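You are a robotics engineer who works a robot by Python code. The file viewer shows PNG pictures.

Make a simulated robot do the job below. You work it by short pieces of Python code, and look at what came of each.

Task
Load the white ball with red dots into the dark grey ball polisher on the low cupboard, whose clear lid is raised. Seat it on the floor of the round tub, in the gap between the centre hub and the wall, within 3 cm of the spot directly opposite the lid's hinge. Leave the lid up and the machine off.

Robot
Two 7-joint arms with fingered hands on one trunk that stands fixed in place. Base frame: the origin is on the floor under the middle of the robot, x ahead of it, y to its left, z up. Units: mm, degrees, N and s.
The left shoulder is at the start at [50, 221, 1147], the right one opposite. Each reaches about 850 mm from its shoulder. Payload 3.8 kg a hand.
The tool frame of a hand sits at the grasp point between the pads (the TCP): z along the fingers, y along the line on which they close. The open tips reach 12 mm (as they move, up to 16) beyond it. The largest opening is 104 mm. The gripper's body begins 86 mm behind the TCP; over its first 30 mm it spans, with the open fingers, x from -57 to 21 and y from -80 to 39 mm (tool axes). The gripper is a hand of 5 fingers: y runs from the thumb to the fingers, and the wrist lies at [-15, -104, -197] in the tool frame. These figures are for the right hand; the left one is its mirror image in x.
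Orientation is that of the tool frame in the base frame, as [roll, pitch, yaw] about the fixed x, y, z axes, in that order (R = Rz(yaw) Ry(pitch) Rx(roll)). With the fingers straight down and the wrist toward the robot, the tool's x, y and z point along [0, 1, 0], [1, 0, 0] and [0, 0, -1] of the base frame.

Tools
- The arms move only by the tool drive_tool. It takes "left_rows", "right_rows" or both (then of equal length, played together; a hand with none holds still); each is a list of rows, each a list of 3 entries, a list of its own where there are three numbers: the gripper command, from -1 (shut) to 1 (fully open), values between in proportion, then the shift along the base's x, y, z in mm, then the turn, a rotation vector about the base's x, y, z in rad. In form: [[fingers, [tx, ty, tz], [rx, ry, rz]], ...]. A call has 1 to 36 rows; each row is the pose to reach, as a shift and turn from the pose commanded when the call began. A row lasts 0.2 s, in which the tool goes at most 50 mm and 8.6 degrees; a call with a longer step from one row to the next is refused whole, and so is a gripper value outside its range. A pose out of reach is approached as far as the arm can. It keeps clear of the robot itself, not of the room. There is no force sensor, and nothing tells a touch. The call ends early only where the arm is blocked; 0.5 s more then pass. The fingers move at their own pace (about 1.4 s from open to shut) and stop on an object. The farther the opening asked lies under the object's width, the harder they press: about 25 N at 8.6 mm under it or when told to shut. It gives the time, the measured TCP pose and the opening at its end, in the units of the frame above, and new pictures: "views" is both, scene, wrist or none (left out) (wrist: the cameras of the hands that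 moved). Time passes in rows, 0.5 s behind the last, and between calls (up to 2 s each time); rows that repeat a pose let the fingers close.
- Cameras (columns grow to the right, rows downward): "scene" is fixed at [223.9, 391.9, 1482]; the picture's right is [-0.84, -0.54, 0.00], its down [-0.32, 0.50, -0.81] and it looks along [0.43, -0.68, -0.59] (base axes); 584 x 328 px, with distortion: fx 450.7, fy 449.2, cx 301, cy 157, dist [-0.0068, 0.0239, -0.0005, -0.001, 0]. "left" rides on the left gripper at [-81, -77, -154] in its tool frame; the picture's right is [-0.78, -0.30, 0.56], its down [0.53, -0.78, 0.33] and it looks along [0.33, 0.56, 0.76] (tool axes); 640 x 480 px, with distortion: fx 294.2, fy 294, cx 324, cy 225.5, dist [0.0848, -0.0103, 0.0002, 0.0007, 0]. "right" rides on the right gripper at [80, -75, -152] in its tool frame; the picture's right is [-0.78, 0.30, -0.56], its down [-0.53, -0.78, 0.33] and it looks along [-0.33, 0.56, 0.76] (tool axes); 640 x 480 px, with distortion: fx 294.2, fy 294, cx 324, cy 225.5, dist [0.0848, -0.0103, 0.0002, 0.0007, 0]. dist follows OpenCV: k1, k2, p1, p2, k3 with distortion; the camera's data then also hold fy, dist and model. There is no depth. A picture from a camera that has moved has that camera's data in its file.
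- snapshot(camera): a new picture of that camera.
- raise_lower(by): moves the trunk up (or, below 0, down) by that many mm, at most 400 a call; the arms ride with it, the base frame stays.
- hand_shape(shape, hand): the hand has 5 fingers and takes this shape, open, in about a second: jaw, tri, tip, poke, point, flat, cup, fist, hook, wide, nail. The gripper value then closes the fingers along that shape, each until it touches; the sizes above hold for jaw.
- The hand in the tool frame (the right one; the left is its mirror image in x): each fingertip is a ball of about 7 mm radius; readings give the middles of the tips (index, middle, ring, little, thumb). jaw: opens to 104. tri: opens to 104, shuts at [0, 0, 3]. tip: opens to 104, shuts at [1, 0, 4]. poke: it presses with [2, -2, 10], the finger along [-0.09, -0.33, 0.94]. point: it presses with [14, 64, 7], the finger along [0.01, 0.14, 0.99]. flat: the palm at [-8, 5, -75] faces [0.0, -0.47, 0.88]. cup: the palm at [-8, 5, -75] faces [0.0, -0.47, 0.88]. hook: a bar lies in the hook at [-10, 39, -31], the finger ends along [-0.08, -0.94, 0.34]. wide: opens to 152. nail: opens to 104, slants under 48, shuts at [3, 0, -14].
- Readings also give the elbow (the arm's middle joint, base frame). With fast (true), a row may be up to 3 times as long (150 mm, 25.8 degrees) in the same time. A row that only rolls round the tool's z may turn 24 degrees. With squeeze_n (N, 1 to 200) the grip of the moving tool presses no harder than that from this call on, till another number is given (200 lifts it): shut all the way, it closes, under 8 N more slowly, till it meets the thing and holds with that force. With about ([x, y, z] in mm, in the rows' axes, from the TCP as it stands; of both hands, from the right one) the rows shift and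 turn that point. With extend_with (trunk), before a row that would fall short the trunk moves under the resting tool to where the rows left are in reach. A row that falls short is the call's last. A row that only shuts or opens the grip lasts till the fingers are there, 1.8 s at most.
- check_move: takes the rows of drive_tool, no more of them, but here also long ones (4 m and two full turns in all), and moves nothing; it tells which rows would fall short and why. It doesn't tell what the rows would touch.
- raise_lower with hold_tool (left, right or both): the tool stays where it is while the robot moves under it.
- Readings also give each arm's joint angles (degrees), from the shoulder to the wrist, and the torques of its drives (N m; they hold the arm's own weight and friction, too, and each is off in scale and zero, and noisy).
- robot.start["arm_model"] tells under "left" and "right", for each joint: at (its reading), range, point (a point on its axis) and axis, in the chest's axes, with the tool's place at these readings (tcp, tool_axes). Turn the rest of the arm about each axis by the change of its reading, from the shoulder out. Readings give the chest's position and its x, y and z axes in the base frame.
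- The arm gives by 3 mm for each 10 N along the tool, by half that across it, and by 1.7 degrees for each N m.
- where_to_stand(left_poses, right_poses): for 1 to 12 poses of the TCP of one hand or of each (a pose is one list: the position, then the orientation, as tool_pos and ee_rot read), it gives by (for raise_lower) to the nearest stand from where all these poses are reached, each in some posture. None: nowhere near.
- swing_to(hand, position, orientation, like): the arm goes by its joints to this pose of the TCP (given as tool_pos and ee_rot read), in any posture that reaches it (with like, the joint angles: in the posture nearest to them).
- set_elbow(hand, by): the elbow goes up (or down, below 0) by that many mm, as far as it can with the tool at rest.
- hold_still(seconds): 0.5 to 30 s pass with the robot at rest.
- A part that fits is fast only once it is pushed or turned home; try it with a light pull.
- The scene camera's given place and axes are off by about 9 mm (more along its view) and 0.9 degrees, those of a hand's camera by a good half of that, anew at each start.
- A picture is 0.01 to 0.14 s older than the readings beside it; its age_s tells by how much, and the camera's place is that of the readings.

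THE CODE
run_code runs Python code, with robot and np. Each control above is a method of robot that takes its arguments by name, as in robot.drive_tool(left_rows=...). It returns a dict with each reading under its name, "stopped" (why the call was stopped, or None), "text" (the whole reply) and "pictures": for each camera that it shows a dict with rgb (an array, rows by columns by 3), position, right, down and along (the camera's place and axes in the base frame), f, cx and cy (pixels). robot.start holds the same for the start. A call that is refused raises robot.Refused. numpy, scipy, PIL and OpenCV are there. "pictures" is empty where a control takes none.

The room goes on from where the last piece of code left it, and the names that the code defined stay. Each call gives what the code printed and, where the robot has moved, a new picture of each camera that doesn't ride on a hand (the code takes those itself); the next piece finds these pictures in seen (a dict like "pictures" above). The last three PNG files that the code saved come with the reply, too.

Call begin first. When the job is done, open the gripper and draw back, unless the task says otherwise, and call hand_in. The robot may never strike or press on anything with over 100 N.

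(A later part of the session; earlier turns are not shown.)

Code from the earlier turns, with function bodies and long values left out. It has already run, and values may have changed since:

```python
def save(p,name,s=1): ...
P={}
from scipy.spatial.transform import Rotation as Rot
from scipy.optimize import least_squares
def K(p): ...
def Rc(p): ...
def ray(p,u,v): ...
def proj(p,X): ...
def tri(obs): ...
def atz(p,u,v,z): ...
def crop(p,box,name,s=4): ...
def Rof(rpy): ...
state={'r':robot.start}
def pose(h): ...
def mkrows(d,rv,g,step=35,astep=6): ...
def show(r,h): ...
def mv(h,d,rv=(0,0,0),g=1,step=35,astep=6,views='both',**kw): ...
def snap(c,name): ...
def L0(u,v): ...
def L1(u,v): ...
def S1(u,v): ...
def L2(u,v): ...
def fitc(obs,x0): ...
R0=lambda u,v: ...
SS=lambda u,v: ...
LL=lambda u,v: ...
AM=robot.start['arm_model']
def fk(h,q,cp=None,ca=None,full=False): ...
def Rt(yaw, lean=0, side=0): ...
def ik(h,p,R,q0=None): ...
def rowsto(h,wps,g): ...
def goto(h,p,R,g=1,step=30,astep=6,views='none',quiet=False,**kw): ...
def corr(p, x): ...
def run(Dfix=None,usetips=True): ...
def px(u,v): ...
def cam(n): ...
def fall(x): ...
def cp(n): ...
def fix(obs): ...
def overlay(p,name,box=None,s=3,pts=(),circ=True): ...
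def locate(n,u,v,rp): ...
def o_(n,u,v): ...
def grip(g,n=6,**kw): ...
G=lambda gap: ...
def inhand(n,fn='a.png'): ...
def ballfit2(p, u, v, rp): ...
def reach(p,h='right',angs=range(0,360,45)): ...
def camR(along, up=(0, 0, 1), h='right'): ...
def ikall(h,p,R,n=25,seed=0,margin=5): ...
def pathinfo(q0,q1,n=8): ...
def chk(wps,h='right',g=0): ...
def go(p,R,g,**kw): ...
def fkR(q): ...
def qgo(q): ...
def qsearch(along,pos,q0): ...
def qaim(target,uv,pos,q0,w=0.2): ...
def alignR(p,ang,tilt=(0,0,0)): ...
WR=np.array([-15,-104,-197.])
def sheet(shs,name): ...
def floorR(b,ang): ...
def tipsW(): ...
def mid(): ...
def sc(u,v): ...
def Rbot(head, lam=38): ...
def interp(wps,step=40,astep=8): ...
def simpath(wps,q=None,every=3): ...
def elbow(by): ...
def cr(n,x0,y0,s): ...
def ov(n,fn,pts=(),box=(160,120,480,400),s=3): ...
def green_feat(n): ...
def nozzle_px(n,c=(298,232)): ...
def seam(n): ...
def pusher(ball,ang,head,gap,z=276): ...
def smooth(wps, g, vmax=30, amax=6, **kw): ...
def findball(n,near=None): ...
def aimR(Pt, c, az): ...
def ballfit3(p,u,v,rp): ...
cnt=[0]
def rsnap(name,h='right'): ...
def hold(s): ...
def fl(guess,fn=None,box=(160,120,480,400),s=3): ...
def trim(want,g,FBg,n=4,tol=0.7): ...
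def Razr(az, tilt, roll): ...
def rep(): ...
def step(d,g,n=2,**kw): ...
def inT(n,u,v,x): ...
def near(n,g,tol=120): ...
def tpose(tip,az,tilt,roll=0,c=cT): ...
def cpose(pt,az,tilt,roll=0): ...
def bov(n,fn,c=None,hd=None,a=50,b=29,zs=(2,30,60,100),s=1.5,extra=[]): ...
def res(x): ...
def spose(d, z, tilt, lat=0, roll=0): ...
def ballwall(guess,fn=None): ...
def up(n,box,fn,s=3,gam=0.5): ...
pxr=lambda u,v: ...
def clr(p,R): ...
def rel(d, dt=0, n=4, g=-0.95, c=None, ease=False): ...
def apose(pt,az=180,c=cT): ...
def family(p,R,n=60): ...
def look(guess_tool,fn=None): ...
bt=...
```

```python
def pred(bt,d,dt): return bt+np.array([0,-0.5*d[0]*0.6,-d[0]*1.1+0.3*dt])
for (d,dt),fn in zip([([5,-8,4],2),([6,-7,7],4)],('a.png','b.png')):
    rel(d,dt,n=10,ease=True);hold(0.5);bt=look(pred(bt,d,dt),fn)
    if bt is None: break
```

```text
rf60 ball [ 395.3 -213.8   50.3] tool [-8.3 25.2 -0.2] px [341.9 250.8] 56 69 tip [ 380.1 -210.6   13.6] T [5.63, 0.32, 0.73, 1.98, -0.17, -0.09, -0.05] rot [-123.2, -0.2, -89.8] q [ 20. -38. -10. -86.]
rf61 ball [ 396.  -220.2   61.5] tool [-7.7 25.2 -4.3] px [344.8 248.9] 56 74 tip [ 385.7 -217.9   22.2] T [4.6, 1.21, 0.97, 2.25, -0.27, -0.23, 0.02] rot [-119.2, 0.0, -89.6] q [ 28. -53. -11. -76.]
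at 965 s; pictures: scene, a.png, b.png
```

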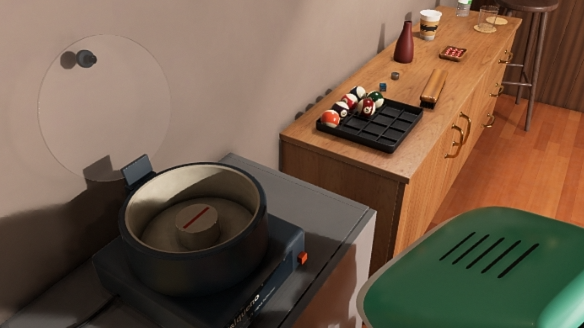

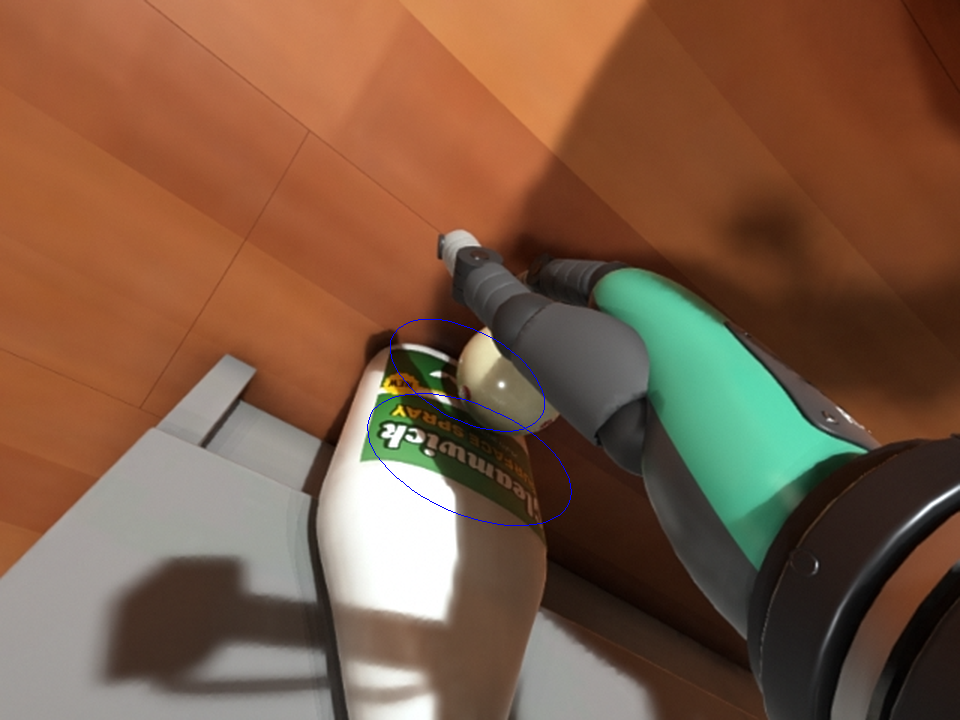

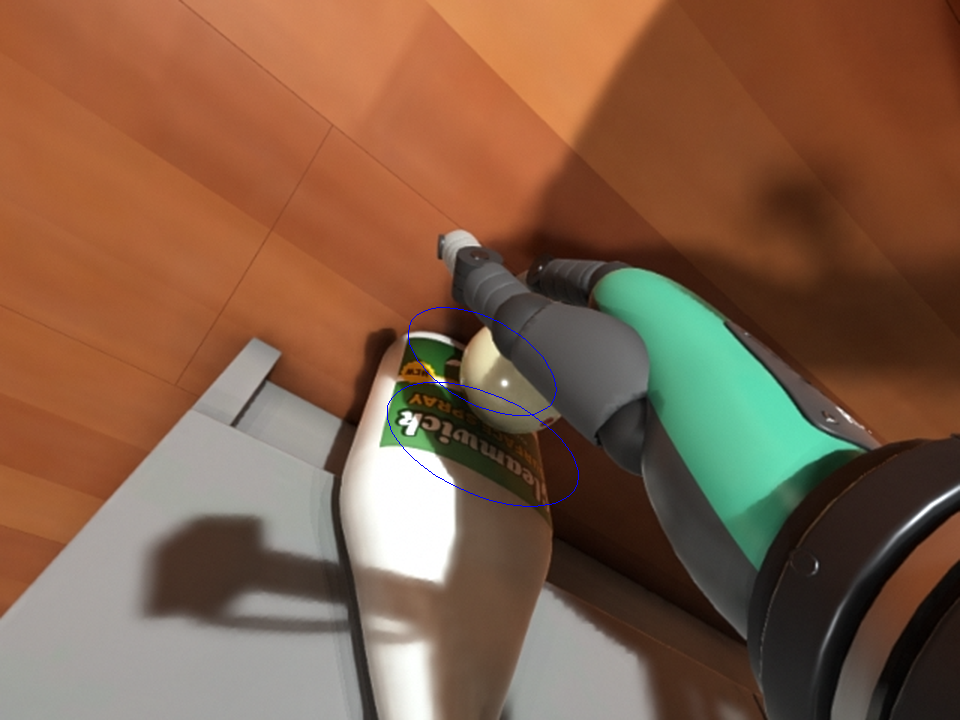

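```python
for (d,dt),fn in zip([([8,3,7],4),([8,1,8],4),([7,0,7],3.5)],('a.png','b.png','c.png')):
    rel(d,dt,n=10,ease=True);hold(0.5)
    try: b2=look(bt+np.array([0,-2,-7]),fn)
    except Exception as e: print(e);b2=None
    bt=b2 if b2 is not None else bt+np.array([0,-2,-7])
    if state['r']['stopped']: break
```

```text
rf62 ball [ 395.8 -216.1   69.7] tool [-8.4 26.3 -7.9] px [349.  246.8] 50 70 tip [ 393.1 -215.2   29.7] T [4.51, 1.78, 1.32, 2.49, -0.31, -0.47, 0.0] rot [-115.2, 0.0, -89.5] q [ 30. -71. -14. -60.]
rf63 ball [ 396.1 -216.8   80.4] tool [ -6.   25.4 -14.7] px [352.2 243.6] 40 49 tip [ 401.6 -211.9   37.8] T [3.94, 1.66, 0.98, 2.52, -0.34, -0.62, 0.0] rot [-111.5, -0.1, -89.7] q [ 31. -79. -17. -50.]
rf64 ball [ 394.6 -217.9   92.5] tool [ -5.2  23.3 -22.1] px [357.4 242.3] 29 50 tip [ 408.7 -211.5   42.2] T [4.07, 1.77, 1.42, 2.46, -0.35, -0.81, -0.03] rot [-108.0, 0.0, -89.5] q [ 31. -86. -21. -40.]
at 973 s; pictures: scene, a.png, b.png, c.png
```

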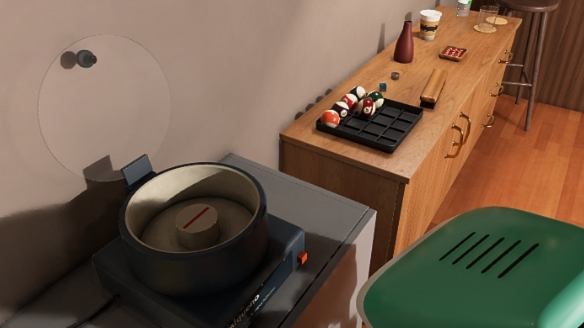

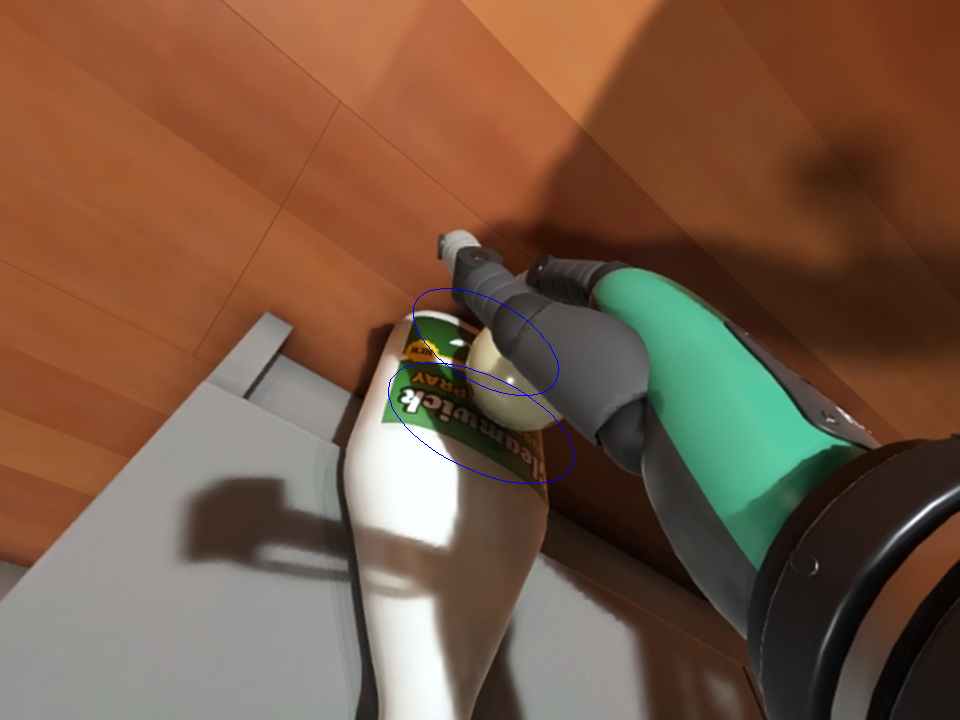

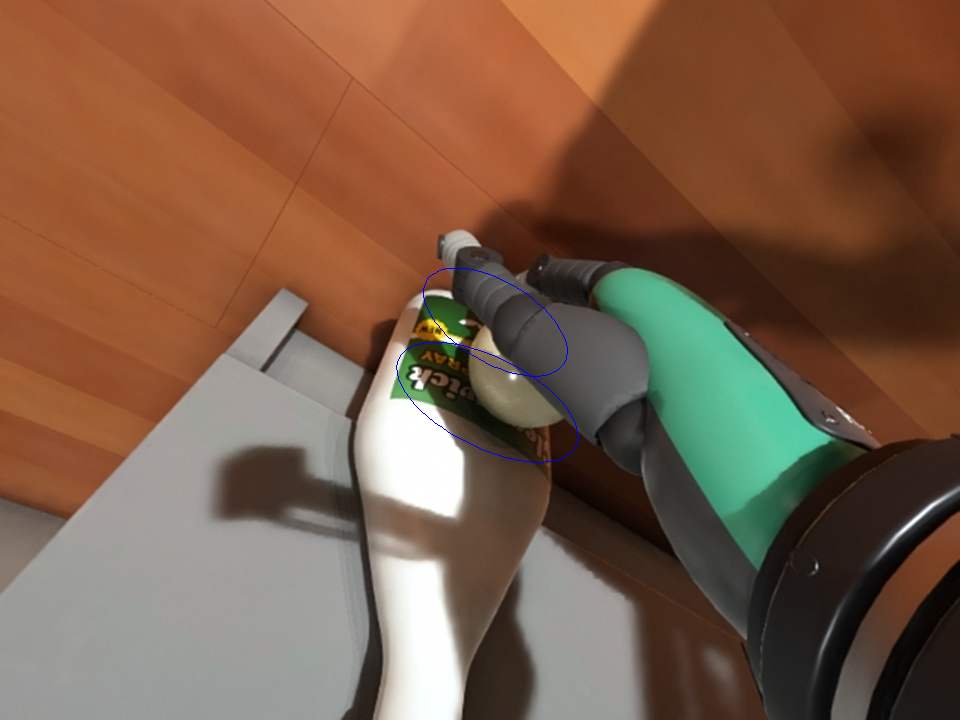

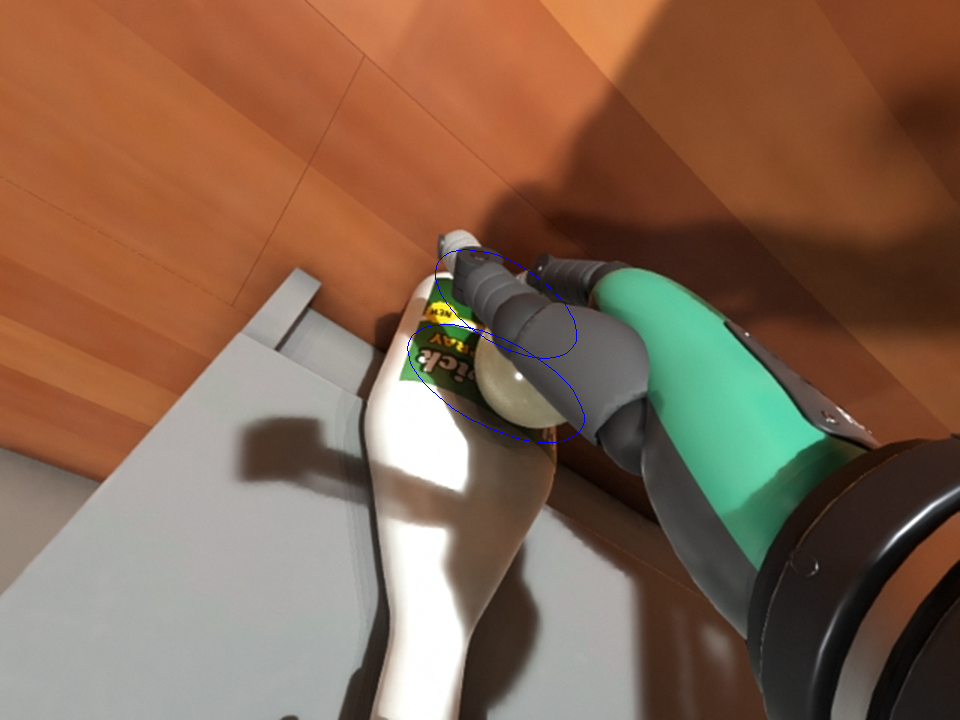

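```python
rel([6.5,1,5],3,n=10,ease=True);hold(0.5)
try: look([-6,22,-28],'a.png')
except Exception as e: print(e)
rep()
```

```text
rf65 ball [ 395.6 -216.1   97.7] tool [ -5.6  23.  -23.7] px [359.4 242.3] 43 61 tip [ 414.3 -211.1   47.4] T [4.53, 1.89, 1.28, 2.33, -0.4, -0.98, -0.02] rot [-105.0, -0.2, -89.6] q [ 29. -91. -24. -33.]
tcp [424.6, -221.0, 112.0] tipz [57.3 47.4 56.2 75.8 82.4] tips [[14, 57, 0], [-10, 65, 7], [-32, 58, 1], [-56, 42, -16], [54, 40, -35]] T [4.53, 1.89, 1.28, 2.33, -0.4, -0.98, -0.02] q4 29.0
at 976 s; pictures: scene, a.png
```

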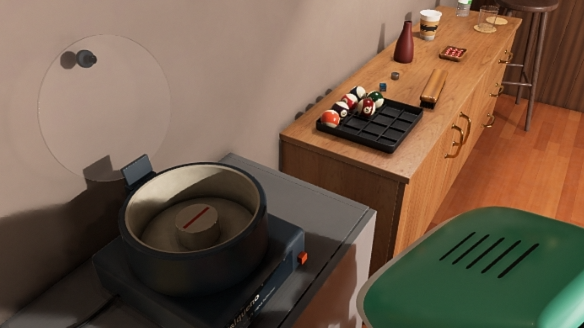

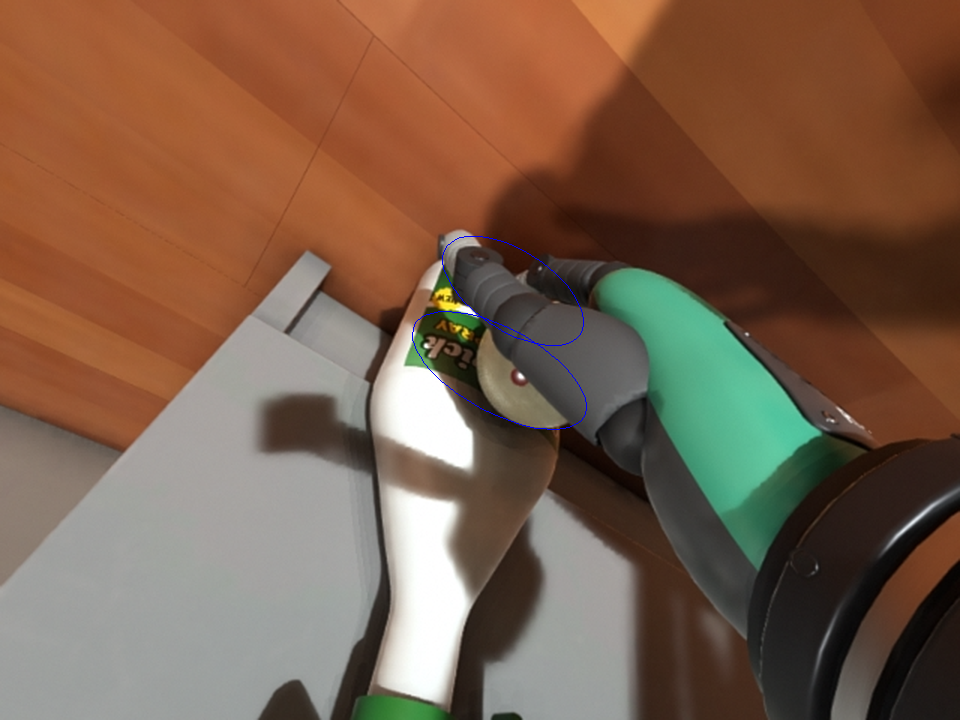

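```python
r=robot.hand_shape(shape='hook',hand='right');state['r']=r;hold(1);rep()
try: look([-7,16,-36],'a.png')
except Exception as e: print(e)
save(P[f'rf{cnt[0]}'],'a.png',1.5)
```

```text
tcp [424.3, -220.1, 113.1] tipz [85.2 80.8 89.1 99.1 76.6] tips [[7, 33, -17], [-10, 36, -11], [-27, 29, -18], [-47, 22, -30], [49, 49, -41]] T [3.32, 1.77, 0.87, 1.9, -0.33, -0.72, -0.01] q4 28.9
rf66 ball [ 375.4 -218.3  117.2] tool [ -3.6   9.9 -48.6] px [379.9 246.7] 42 63 tip [ 404.7 -209.9   80.8] T [3.32, 1.77, 0.87, 1.9, -0.33, -0.72, -0.01] rot [-104.9, -0.2, -89.5] q [ 29. -91. -25. -33.]
at 979 s; pictures: scene, a.png
```

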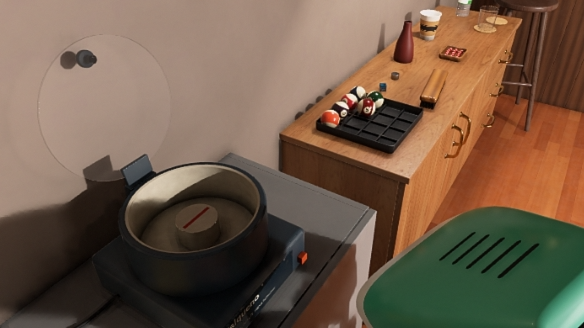

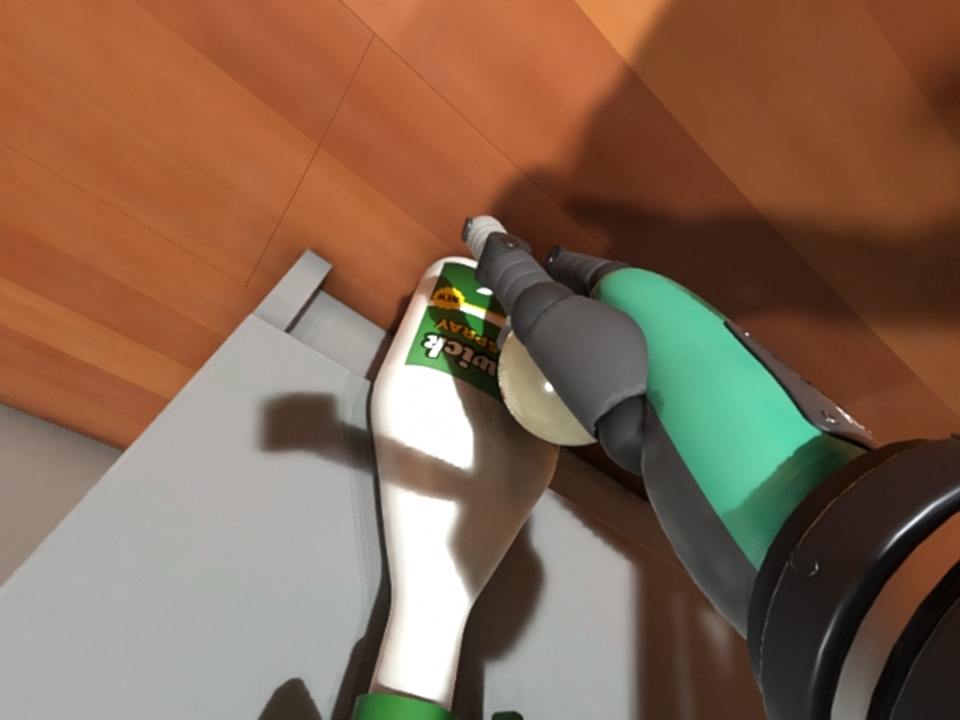

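```python
cB=np.array([-7.,12,-44])
def bpose(pt,az,tilt,roll=0,c=None):
    R=Razr(az,tilt,roll);return np.array(pt,float)-R.apply(cB if c is None else c),R
def ballW(c=None):
    tp,tR=pose('right');return tp+tR.apply(cB if c is None else c)
def look2(g,fn=None,box=(240,140,480,340)):
    cnt[0]+=1;n=f'rf{cnt[0]}';rsnap(n);p=cp(n);tp,tR=P[n]['tool'];gw=tp+tR.apply(g)
    uv=proj(p,gw)[0];rp=294*28.6/np.dot(gw-p['position'],p['along']);bt=None
    try:
        b,k,m=ballfit3(p,uv[0],uv[1],rp);o,d=ray(p,b[0],b[1]);X=o+d*28.6/np.sin(b[2]);bt=tR.inv().apply(X-tp)
        print(n,'ball',X.round(1),'tool',bt.round(1),'px',b[:2].round(1),k,m,'g in tool',tR.inv().apply([0,0,-1]).round(2))
    except Exception as e: print('no fit',e)
    if fn: save(P[n],fn,1.5)
    return bt
print(ballW())
smooth([bpose([376,-216,150],180,75),bpose([378,-235,230],180,80)],1,vmax=6,amax=1);hold(0.5);look2(cB,'a.png')
```

```text
[ 378.63451877 -213.49927946  112.79289711]
984.6 None [423.8, -243.7, 233.9] [-100.1, 0.3, -90.2] gap 40.1 q [14.2, 36.6, -48.2, 82.2, -56.6, -31.9, -74.2] elbow [99.5, -378.2, 627.9] chest [117.6, 0.3, 889.2]
rf67 ball [ 370.9 -242.1  235.9] tool [ -3.    7.  -54.2] px [385.2 247.6] 25 47 g in tool [0.01 0.98 0.18]
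at 985 s; pictures: scene, a.png
```

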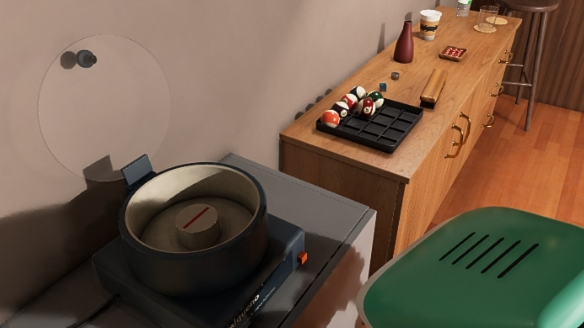

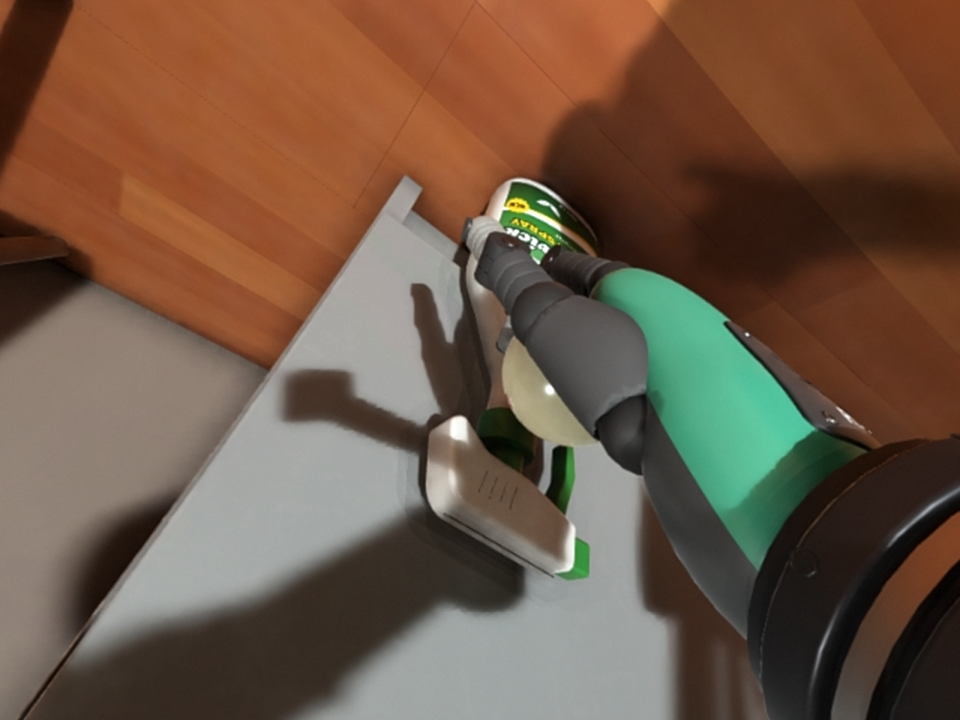

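```python
smooth([bpose([375,-260,310],180,80),bpose([375,-380,400],180,80)],1,vmax=9,amax=1);hold(0.5)
r=robot.raise_lower(by=140);state['r']=r;print(r['stopped'],r['t'],r['right_tool_pos'],r['right_ee_rot'],r['right_joint angles'],r['chest position'],r['left_tool_pos'])
look2(cB,'a.png')
```

```text
991.5 None [421.9, -386.7, 403.8] [-99.7, -0.1, -90.2] gap 40.0 q [-6.9, 85.3, -34.9, 117.8, -45.3, -38.1, -55.6] elbow [146.1, -511.2, 823.5] chest [117.6, 0.2, 889.2]
None 994.4 [420.4, -387.1, 541.9] [-100.0, -0.2, -90.1] [-2.1, 71.4, -42.7, 104.3, -32.3, -27.6, -74.9] [47.6, -0.8, 1057.4] [500.3, 360.4, 1074.6]
rf68 ball [ 357.4 -394.2  548.2] tool [  6.    5.1 -63.6] px [385.4 236.8] 20 47 g in tool [-0.    0.99  0.17]
at 994 s; pictures: scene, a.png
```

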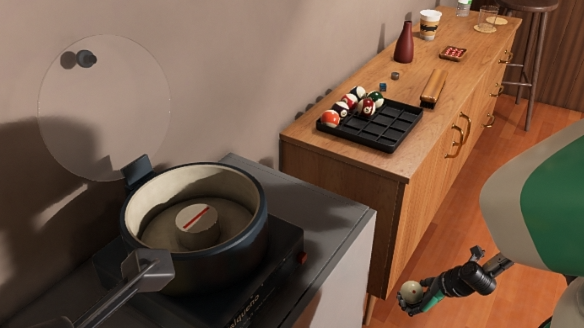

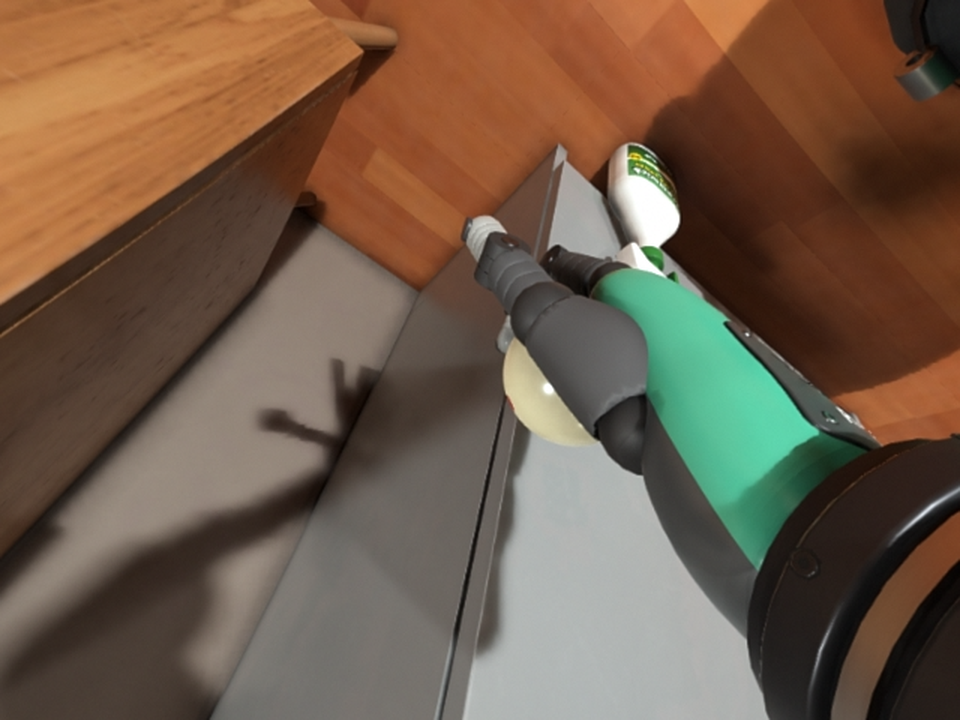

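```python
r=state['r'];print(r['chest axes'],r['trunk travel left (down, up)'],fk('right',r['right_joint angles'],full=True)[2][1])
cC=np.array([-2.5,0,-25.])
Tp=[bpose([640,0,1075],180,102),bpose([625,0,1045],180,35,c=cC),bpose([610,6,1040],135,30,c=cC),bpose([605,6,1030],90,25,c=cC),bpose([603,6,960],90,15,c=cC)]
L=[list(map(float,np.r_[p,R.as_euler('xyz',degrees=True)])) for p,R in Tp]
print(robot.where_to_stand(right_poses=L)['text'])
for p,R in Tp: print((p+R.apply(WR)).round(),'cam',(p+R.apply([80,-75,-152])).round())
print(robot.start['chest position'],robot.start['chest axes'])
```

```text
[[0.9648, 0.0, -0.2629], [0.0, 1.0, 0.0001], [0.2629, -0.0001, 0.9648]] [-140.0, 316.0] [  85.95037053 -221.80002    1047.13832178]
by: None
[ 466.    8. 1157.] cam [ 516.  -87. 1138.]
[ 612.   12. 1246.] cam [ 614.  -82. 1192.]
[ 622.   12. 1241.] cam [ 553.  -53. 1187.]
[ 618.  -16. 1230.] cam [ 522.   -8. 1177.]
[ 616.  -50. 1153.] cam [ 520.  -34. 1102.]
[11.0, 0.3, 1152.6] [[0.99, 0.0004, -0.1411], [-0.0004, 1.0, 0.0001], [0.1411, 0.0, 0.99]]
at 995 s; pictures: scene
```

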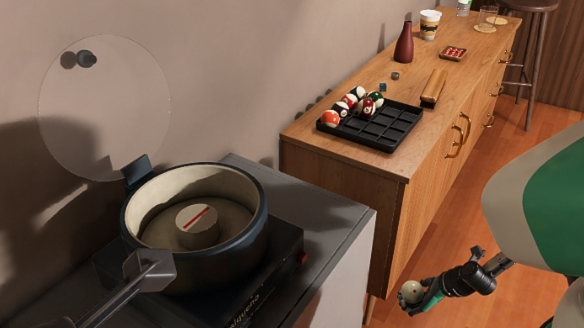

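```python
for l in L: print(np.round(l),robot.where_to_stand(right_poses=[l])['text'])
TR={0:(119,889.6,31),75:(79,985,22),140:(47.6,1057.4,15.2),230:(11,1152.6,8.1),300:(-8,1222,4.5)}
def chestof(t):
    x,z,b=TR[t];return np.array([x,0,z]),Rot.from_euler('y',b,degrees=True).as_matrix().T
rg=np.array(AM['right']['range'])
def ikT(p,R,t,q0):
    cp_,ca=chestof(t);Rm=R.as_matrix()
    def f(q):
        a,b=fk('right',q,cp_,ca);u,_,vt=np.linalg.svd(b)
        return np.r_[a-p,200*Rot.from_matrix(Rm@(u@vt).T).as_rotvec(),0.01*(q-q0),0.3*np.clip(np.abs(q[5])-100,0,None)*0.3]
    s=least_squares(f,np.clip(q0,rg[:,0]+1,rg[:,1]-1),bounds=(rg[:,0],rg[:,1]))
    return s.x.round(0),round(np.linalg.norm(s.fun[:6]),1)
q0=np.array([96,40,-60,50,73,-103,-34.])
tests={'palmup':bpose([630,0,1072],180,102),'180/60':bpose([625,0,1050],180,60,c=cC),'180/45':bpose([620,0,1030],180,45,c=cC),'180/30':bpose([620,0,1025],180,30,c=cC),'135/40':bpose([615,-20,1025],135,40,c=cC),'135/25':bpose([615,-20,1025],135,25,c=cC),'100/25':bpose([605,-5,1020],100,25,c=cC),'100/10':bpose([605,-5,1020],100,10,c=cC),'in100/10':bpose([603,-5,960],100,10,c=cC),'in100/25':bpose([603,-5,960],100,25,c=cC),'in135/25':bpose([622,-42,960],135,25,c=cC)}
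for k,(p,R) in tests.items():
    print(k)
    for t in (75,140,230,300): print('    ',t,*ikT(p,R,t,q0))
```

```text
[ 681.   -7. 1096.  -78.    0.  -90.] by: 0.0
[ 639.   -2. 1025. -145.    0.  -90.] by: None
[ 617.   -5. 1018. -150.    0. -135.] by: None
[ 602.   -5. 1007. -155.    0.  180.] by: None
[ 600.   -0.  936. -165.    0.  180.] by: -100.0
palmup
     75 [ 131.   21.  -80.   99.   47.  -88. -106.] 0.0
     140 [ 120.   22.  -88.   99.   41.  -81. -100.] 0.0
     230 [107.  20. -98.  94.  32. -72. -92.] 0.0
     300 [  98.   17. -105.   88.   26.  -66.  -85.] 0.0
180/60
     75 [ 136.   11.  -79.   71.   88. -101. -120.] 0.0
     140 [ 115.   11.  -73.   74.   73. -100. -121.] 0.0
     230 [ 100.   12.  -79.   72.   68.  -90. -122.] 0.0
     300 [  91.   10.  -83.   67.   65.  -82. -123.] 0.0
180/45
     75 [ 142.    6.  -91.   57.  108. -103. -127.] 0.0
     140 [ 121.    7.  -82.   59.   92. -101. -127.] 0.0
     230 [  98.    4.  -74.   55.   74.  -98. -131.] 0.0
     300 [  89.    2.  -77.   49.   72.  -90. -134.] 0.0
180/30
     75 [ 146.   -9. -116.   29.  137. -111. -143.] 0.1
     140 [ 128.   -7. -105.   31.  121. -106. -142.] 0.0
     230 [ 105.  -16.  -79.   11.   85. -104. -152.] 1.3
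     300 [  93.  -16.  -66.   11.   69.  -97. -154.] 9.6
135/40
     75 [ 146.    0. -104.   45.  120. -105.  -91.] 0.0
     140 [ 125.    2.  -92.   47.  103. -102.  -89.] 0.0
     230 [ 101.   -2.  -76.   40.   78. -101.  -94.] 0.0
     300 [  90.   -8.  -73.   28.   69.  -94. -101.] 0.0
135/25
     75 [ 143.   -3. -108.   31.  135. -109.  -97.] 0.1
     140 [ 125.   -2.  -96.   31.  118. -105.  -98.] 0.0
     230 [ 104.  -13.  -70.   11.   84. -103. -110.] 1.6
     300 [  92.  -13.  -61.   11.   71.  -96. -112.] 10.2
100/25
     75 [ 138.    4.  -89.   44.  117. -103.  -54.] 0.0
     140 [ 118.    4.  -77.   45.  100. -102.  -55.] 0.0
     230 [ 96.  -2. -63.  36.  77. -99. -63.] 0.0
     300 [ 90. -10. -63.  18.  74. -91. -73.] 0.0
100/10
     75 [ 127.   11.  -69.   51.  110. -102.  -50.] 0.0
     140 [ 108.    9.  -60.   51.   95. -101.  -54.] 0.0
     230 [ 92.   4. -56.  41.  85. -95. -64.] 0.0
     300 [ 85.  -2. -57.  28.  82. -89. -74.] 0.0
in100/10
     75 [ 115.   14.  -60.   62.   99. -101.  -46.] 0.0
     140 [ 98.  10. -54.  58.  87. -99. -53.] 0.0
     230 [ 85.   6. -58.  45.  84. -90. -65.] 0.0
     300 [ 81.  -3. -58.  25.  81. -84. -78.] 0.0
in100/25
     75 [ 126.   10.  -78.   57.  104. -102.  -48.] 0.0
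     140 [ 107.    7.  -69.   54.   88. -101.  -52.] 0.0
     230 [ 90.   0. -65.  41.  76. -94. -62.] 0.0
     300 [ 85. -11. -64.  15.  73. -85. -76.] 0.1
in135/25
     75 [ 134.    9.  -94.   49.  119. -104.  -91.] 0.0
     140 [ 114.    6.  -84.   44.  104. -102.  -94.] 0.0
     230 [  94.   -6.  -64.   21.   76.  -99. -109.] 0.0
     300 [  86.  -11.  -62.   11.   70.  -90. -115.] 12.3
at 995 s; pictures: scene
```

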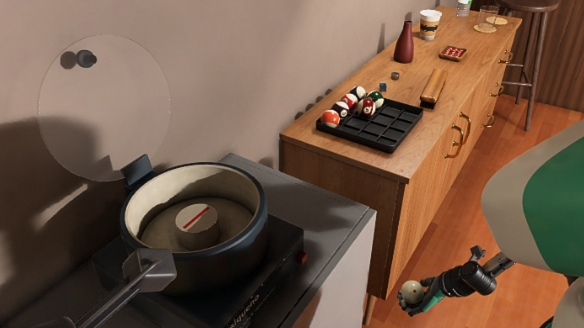

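```python
r=robot.raise_lower(by=45);state['r']=r;print(r['stopped'],r['right_tool_pos'],r['right_joint angles'],r['chest position'])
wc=[bpose([385,-400,720],180,80),bpose([410,-410,900],180,85),bpose([520,-340,1010],180,88),bpose([590,-170,1075],180,90),bpose([625,0,1075],180,92)]
wt=[bpose([625,0,1075],180,103),bpose([620,0,1050],180,65,c=cC),bpose([612,-5,1030],140,45,c=cC),bpose([604,-3,1020],100,28,c=cC),bpose([603,-3,960],100,20,c=cC)]
print(chk(wc,g=1));print(robot.check_move(right_rows=rowsto('right',wc+wt,1))['text'][:600]);simpath(wc+wt,every=3)
```

```text
None [419.4, -386.3, 587.4] [1.1, 68.8, -47.7, 100.2, -30.1, -26.2, -77.1] [27.9, 0.0, 1109.7]
True
every row is in reach
right fingertips at the last pose, as now bent (base frame): [[589.0, 23.0, 942.0], [606.0, 27.0, 934.0], [625.0, 26.0, 941.0], [644.0, 26.0, 958.0], [544.0, 38.0, 959.0]]
[ 435. -409.  761.] [  8 105 -50 127 -16 -28 -67] 0.0 elbow [  89. -509. 1155.] wrist [ 255. -397.  893.] cam [ 295. -492.  858.]
[ 450. -415.  871.] [ 19 124 -49 136  -9 -21 -60] 0.0 elbow [  66. -476. 1248.] wrist [ 266. -402.  997.] cam [ 308. -498.  964.]
[ 499. -389.  953.] [ 13 137 -30 136   5 -17 -55] 0.0 elbow [  86. -431. 1306.] wrist [ 309. -375. 1071.] cam [ 352. -471. 1039.]
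[ 564. -347. 1020.] [  5 147 -11 128  34 -13 -67] 0.0 elbow [ 122. -385. 1340.] wrist [ 373. -332. 1133.] cam [ 417. -427. 1102.]
[ 606. -245. 1060.] [ -5 147  14 123  64 -28 -87] 0.0 elbow [ 164. -374. 1333.] wrist [ 410. -231. 1168.] cam [ 454. -326. 1137.]
[ 641. -143. 1087.] [-26 147  44 112  69 -48 -93] 0.0 elbow [ 239. -363. 1293.] wrist [ 443. -127. 1188.] cam [ 488. -222. 1158.]
[ 662.  -41. 1088.] [ -66  147   89  104   49  -73 -104] 20.2 elbow [ 322. -355. 1160.] wrist [ 454.  -55. 1184.] cam [ 506. -146. 1154.]
[ 669.   -7. 1089.] [ -66  147   88  105   48  -67 -104] 43.5 elbow [ 322. -355. 1159.] wrist [ 450.  -53. 1177.] cam [ 512. -138. 1146.]
[ 667.   -7. 1093.] [ -66  147   86  106   42  -67 -100] 40.5 elbow [ 322. -355. 1158.] wrist [ 448.  -51. 1164.] cam [ 508. -138. 1137.]
[ 665.   -7. 1097.] [-66 147  84 108  35 -67 -96] 38.4 elbow [ 322. -355. 1157.] wrist [ 439.  -48. 1150.] cam [ 502. -135. 1129.]
[ 661.   -6. 1085.] [ -66  147   86  107   44  -68 -100] 40.2 elbow [ 322. -355. 1158.] wrist [ 442.  -49. 1163.] cam [ 502. -135. 1134.]
[ 656.   -5. 1074.] [ -66  147   88  105   52  -69 -104] 43.2 elbow [ 322. -355. 1159.] wrist [ 450.  -53. 1177.] cam [ 507. -139. 1141.]
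[ 652.   -4. 1062.] [ -66  147   89  104   61  -70 -108] 47.4 elbow [ 322. -355. 1160.] wrist [ 454.  -55. 1184.] cam [ 508. -140. 1141.]
[ 647.   -3. 1051.] [ -66  147   90  102   68  -71 -111] 52.6 elbow [ 321. -355. 1160.] wrist [ 463.  -60. 1193.] cam [ 512. -144. 1143.]
[ 643.   -3. 1039.] [ -66  147   90  100   76  -72 -115] 58.9 elbow [ 321. -355. 1160.] wrist [ 473.  -65. 1195.] cam [ 518. -147. 1139.]
[ 640.   -5. 1035.] [ -65  147   90   99   78  -74 -109] 66.7 elbow [ 320. -355. 1165.] wrist [ 476.  -68. 1203.] cam [ 508. -152. 1142.]
[ 636.   -8. 1030.] [ -65  147   90   98   81  -75 -104] 74.1 elbow [ 320. -355. 1165.] wrist [ 481.  -70. 1204.] cam [ 501. -154. 1137.]
[ 633.  -10. 1026.] [-65 147  90  97  84 -76 -99] 80.9 elbow [ 320. -355. 1165.] wrist [ 486.  -73. 1205.] cam [ 493. -155. 1133.]
[ 630.  -13. 1021.] [-65 147  90  96  86 -77 -93] 87.1 elbow [ 320. -355. 1165.] wrist [ 491.  -76. 1207.] cam [ 485. -154. 1130.]
[ 627.  -16. 1017.] [-65 147  90  95  89 -77 -88] 92.6 elbow [ 320. -355. 1165.] wrist [ 495.  -79. 1208.] cam [ 478. -151. 1127.]
[ 624.  -18. 1012.] [-65 147  90  94  92 -78 -83] 97.3 elbow [ 320. -355. 1165.] wrist [ 500.  -83. 1209.] cam [ 470. -149. 1127.]
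[ 621.  -18. 1010.] [-65 147  90  92  95 -77 -77] 97.8 elbow [ 320. -355. 1165.] wrist [ 509.  -89. 1211.] cam [ 467. -145. 1127.]
[ 617.  -17. 1008.] [-65 147  90  91  97 -76 -71] 97.3 elbow [ 320. -355. 1165.] wrist [ 514.  -93. 1212.] cam [ 462. -137. 1127.]
[ 614.  -17. 1005.] [-65 147  90  90  99 -76 -65] 95.8 elbow [ 320. -355. 1165.] wrist [ 518.  -96. 1213.] cam [ 457. -131. 1130.]
[ 610.  -16. 1003.] [-66 147  90  89 101 -75 -59] 93.4 elbow [ 321. -355. 1160.] wrist [ 524. -100. 1207.] cam [ 454. -122. 1125.]
[ 607.  -16. 1000.] [-66 147  90  88 103 -74 -53] 90.1 elbow [ 321. -355. 1160.] wrist [ 529. -103. 1208.] cam [ 453. -113. 1129.]
[604. -15. 998.] [-66 147  89  87 105 -73 -47] 85.9 elbow [ 322. -355. 1160.] wrist [ 534. -107. 1202.] cam [ 453. -105. 1129.]
[603. -13. 967.] [-66 147  85  86 109 -67 -48] 77.8 elbow [ 322. -355. 1158.] wrist [ 543. -112. 1179.] cam [ 460. -103. 1109.]
[602. -12. 937.] [-66 147  80  86 113 -62 -51] 71.6 elbow [ 322. -356. 1155.] wrist [ 548. -116. 1149.] cam [ 463. -105. 1081.]
at 996 s; pictures: scene
```

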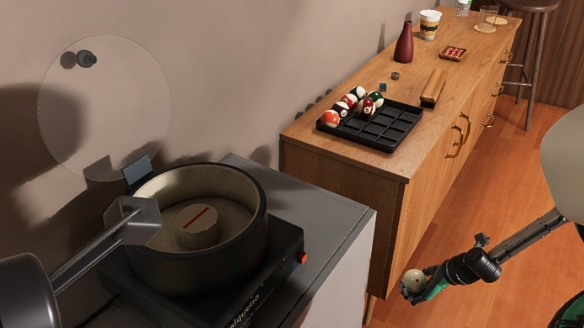

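```python
r=robot.set_elbow(hand='right',by=-60);state['r']=r;print(r['stopped'],r['right_joint angles'],r['right_elbow'])
print(chk(wc+wt,g=1))
smooth([wc[0]],1,vmax=10,amax=1);print(chk(wc[1:]+wt,g=1))
look2(cB,'a.png')
```

```text
None [-20.5, 48.8, -11.9, 100.0, -1.9, -19.9, -128.5] [-14.7, -435.3, 921.1]
right hand would fall short: row 5, 6, 7, 8, 9, 10 (row 5: joint 2 at its end (1 is at the shoulder); short by 70.0 mm and 1.0 degrees; another posture of the arm reaches the last pose; with extend_with the robot looks for a place from which the rows are in reach)
False
1001.4 None [430.1, -406.4, 725.2] [-100.2, -0.1, -90.1] gap 39.7 q [-50.0, 68.2, 19.9, 122.8, 14.7, -28.6, -123.7] elbow [-9.0, -498.0, 1032.0] chest [26.4, -0.9, 1110.2]
right hand would fall short: row 4, 5, 6, 7, 8, 9 (row 4: joint 1, 2 at its end (1 is at the shoulder); short by 70.0 mm and 0.0 degrees; another posture of the arm reaches the last pose; with extend_with the robot looks for a place from which the rows are in reach)
False
rf69 ball [ 377.1 -406.1  724.1] tool [ -1.   11.4 -53.3] px [382.9 239.8] 13 31 g in tool [-0.    0.98  0.18]
at 1001 s; pictures: scene, a.png
```

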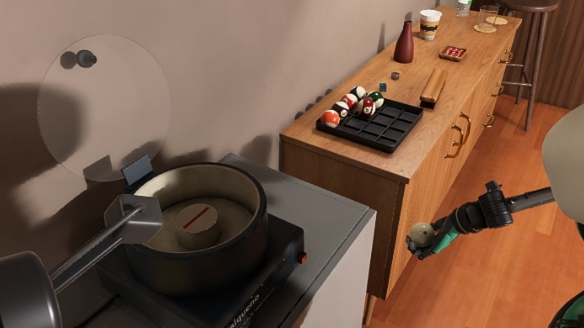

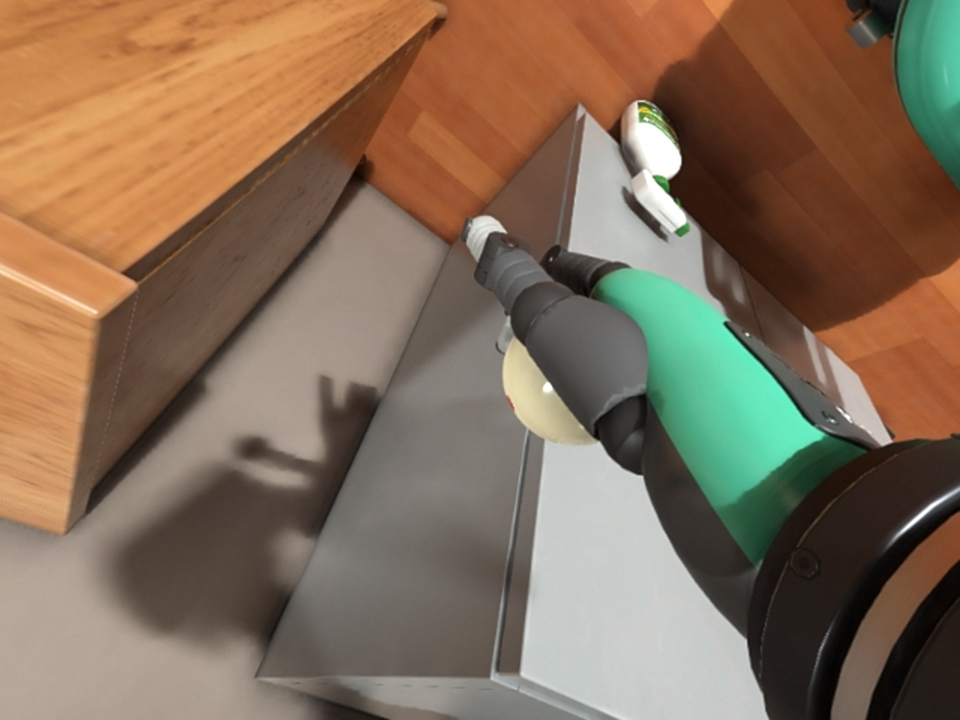

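```python
r=robot.raise_lower(by=200,hold_tool='right');state['r']=r;print(r['stopped'],r['t'],r['right_tool_pos'],r['right_ee_rot'],r['right_joint angles'],r['right_elbow'],r['chest position'],r['left_tool_pos'],r['trunk travel left (down, up)'])
r=robot.set_elbow(hand='right',by=60);state['r']=r;print(r['stopped'],r['right_joint angles'],r['right_elbow'],r['right_tool_pos'])
print(chk(wc[1:],g=1));look2(cB,'a.png')
```

```text
None 1005.1 [430.8, -406.4, 725.2] [-100.2, 0.3, -90.0] [-5.4, 42.8, -29.3, 71.2, 7.6, -10.0, -137.1] [15.9, -409.5, 1088.7] [-25.8, -1.2, 1314.5] [499.5, 360.0, 1319.5] [-385.0, 71.0]
None [25.2, 56.2, -84.3, 71.2, -45.1, -19.4, -49.7] [93.7, -449.2, 1149.0] [430.9, -406.5, 725.7]
True
rf70 ball [ 377.1 -403.   727.4] tool [ -4.    8.3 -54. ] px [386.5 246.7] 13 25 g in tool [0.   0.98 0.18]
at 1007 s; pictures: scene, a.png
```

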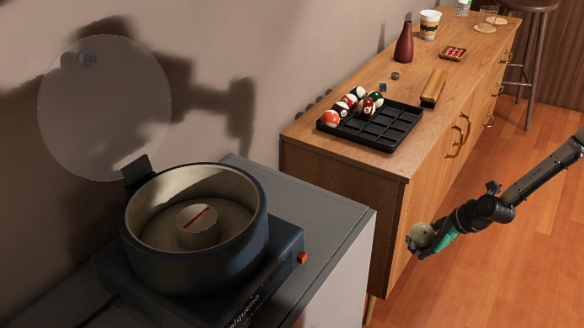

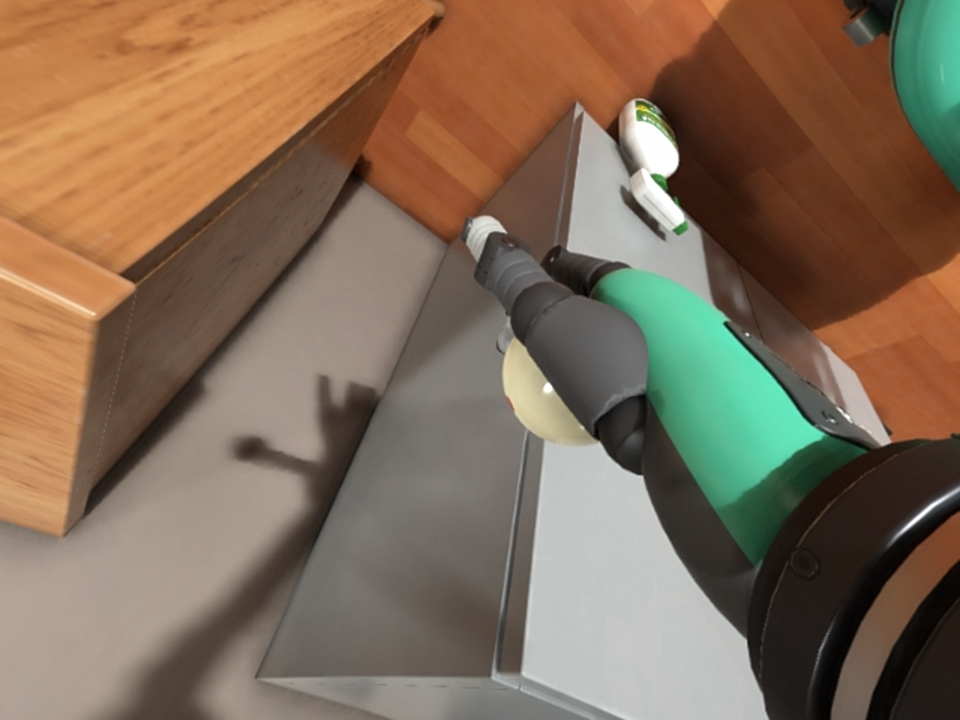

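```python
smooth([bpose([410,-410,900],180,84)],1,vmax=10,amax=1);print(chk(wc[2:],g=1))
smooth([bpose([520,-340,1000],180,86)],1,vmax=10,amax=1);print(chk(wc[3:],g=1))
hold(0.5);look2(cB,'a.png')
```

```text
1011.9 None [454.1, -415.5, 906.9] [-95.9, 0.0, -90.2] gap 40.0 q [41.8, 82.2, -89.0, 106.2, -12.4, -24.6, -78.7] elbow [58.1, -506.5, 1264.8] chest [-25.0, 0.1, 1316.0]
True
1016.4 None [565.2, -348.7, 1008.8] [-94.6, 0.0, -90.2] gap 39.9 q [62.4, 72.0, -88.5, 105.6, 24.8, -36.4, -110.8] elbow [118.9, -493.4, 1263.9] chest [-24.9, 0.2, 1316.5]
True
rf71 ball [ 511.  -351.5 1012.6] tool [  1.5   2.5 -56.3] px [380.6 249. ] 19 28 g in tool [0.   1.   0.08]
at 1017 s; pictures: scene, a.png
```

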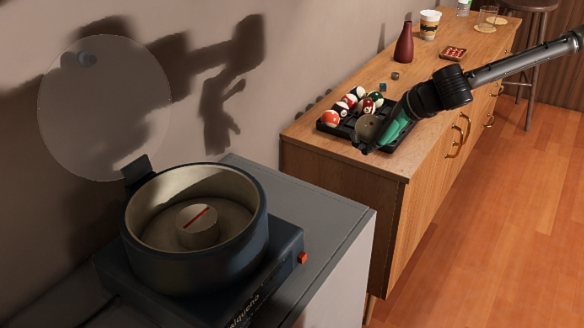

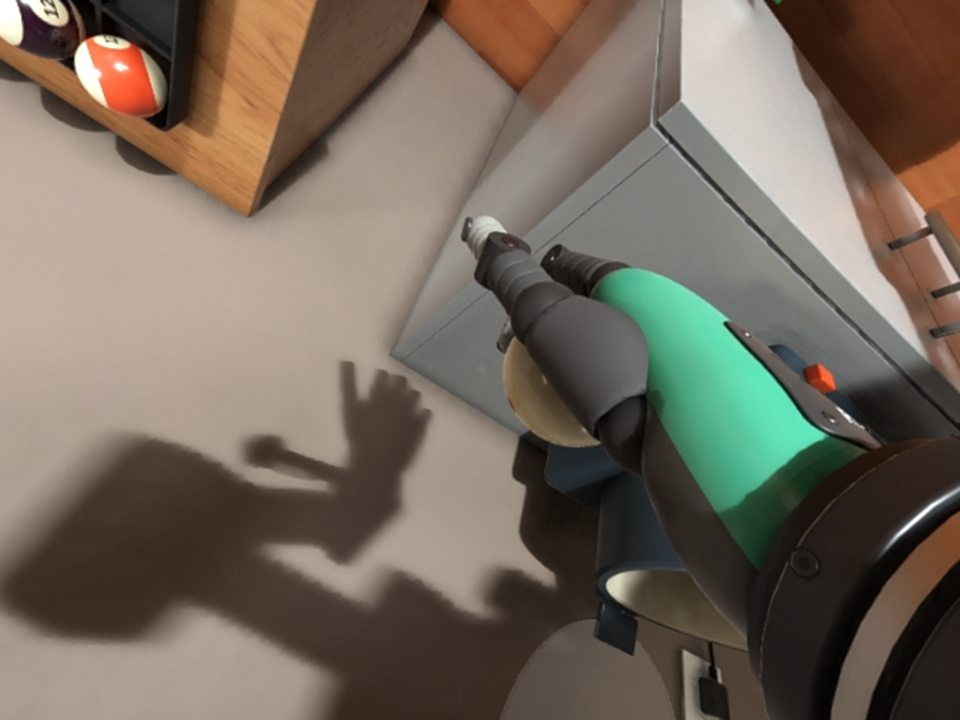

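```python
smooth([bpose([590,-190,1085],180,88),bpose([630,-30,1095],180,90)],1,vmax=11,amax=1)
r=robot.raise_lower(by=-200,hold_tool='right');state['r']=r;print(r['stopped'],r['t'],r['right_tool_pos'],r['right_ee_rot'],r['right_joint angles'],r['right_elbow'],r['chest position'],r['left_tool_pos'],r['trunk travel left (down, up)'])
print(robot.check_move(right_rows=rowsto('right',wt,1))['text'][:500]);simpath(wt,every=3)
look2(cB,'a.png')
```

```text
1024.8 None [674.0, -35.3, 1108.8] [-89.6, 0.0, -89.8] gap 39.9 q [74.8, 19.9, -85.1, 80.5, 24.6, -64.4, -106.2] elbow [288.3, -294.7, 1240.2] chest [-24.7, 0.0, 1313.2]
None 1028.4 [673.8, -35.6, 1110.1] [-89.5, 0.1, -89.9] [99.3, 22.2, -70.7, 93.4, 40.2, -86.5, -116.4] [345.4, -306.6, 1107.4] [25.9, -0.4, 1111.1] [499.4, 360.5, 1121.4] [-185.0, 271.0]
every row is in reach
right fingertips at the last pose, as now bent (base frame): [[587.0, 22.0, 939.0], [603.0, 27.0, 931.0], [623.0, 27.0, 939.0], [642.0, 26.0, 955.0], [542.0, 38.0, 956.0]]
[ 661.   -6. 1085.] [  97   20  -75   97   32  -86 -109] 0.0 elbow [ 349. -294. 1092.] wrist [ 453.    8. 1171.] cam [ 501.  -87. 1145.]
[ 647.   -3. 1051.] [  98   14  -69   85   52  -95 -118] 0.0 elbow [ 355. -265. 1100.] wrist [ 490.   14. 1209.] cam [ 525.  -81. 1168.]
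[ 636.   -8. 1030.] [  99    7  -66   71   59 -104 -111] 0.0 elbow [ 358. -230. 1106.] wrist [ 529.   26. 1223.] cam [ 530.  -71. 1172.]
[ 627.  -16. 1017.] [ 101   -1  -63   54   62 -109  -99] 0.0 elbow [ 356. -190. 1118.] wrist [ 569.   35. 1231.] cam [ 529.  -52. 1177.]
[ 617.  -17. 1008.] [ 101   -5  -59   42   63 -110  -84] 0.0 elbow [ 354. -171. 1120.] wrist [ 601.   21. 1222.] cam [ 528.  -39. 1167.]
[ 607.  -16. 1000.] [ 100   -5  -53   39   65 -108  -67] 0.0 elbow [ 354. -172. 1117.] wrist [ 615.   -3. 1224.] cam [ 525.  -27. 1168.]
[602. -12. 937.] [  89    1  -49   49   68 -102  -59] 0.0 elbow [ 355. -204. 1063.] wrist [ 621.  -36. 1160.] cam [ 525.  -40. 1107.]
rf72 ball [ 615.2  -41.6 1105.1] tool [  6.6   3.4 -58.6] px [377.2 241.6] 12 27 g in tool [ 0.    1.   -0.01]
at 1028 s; pictures: scene, a.png
```

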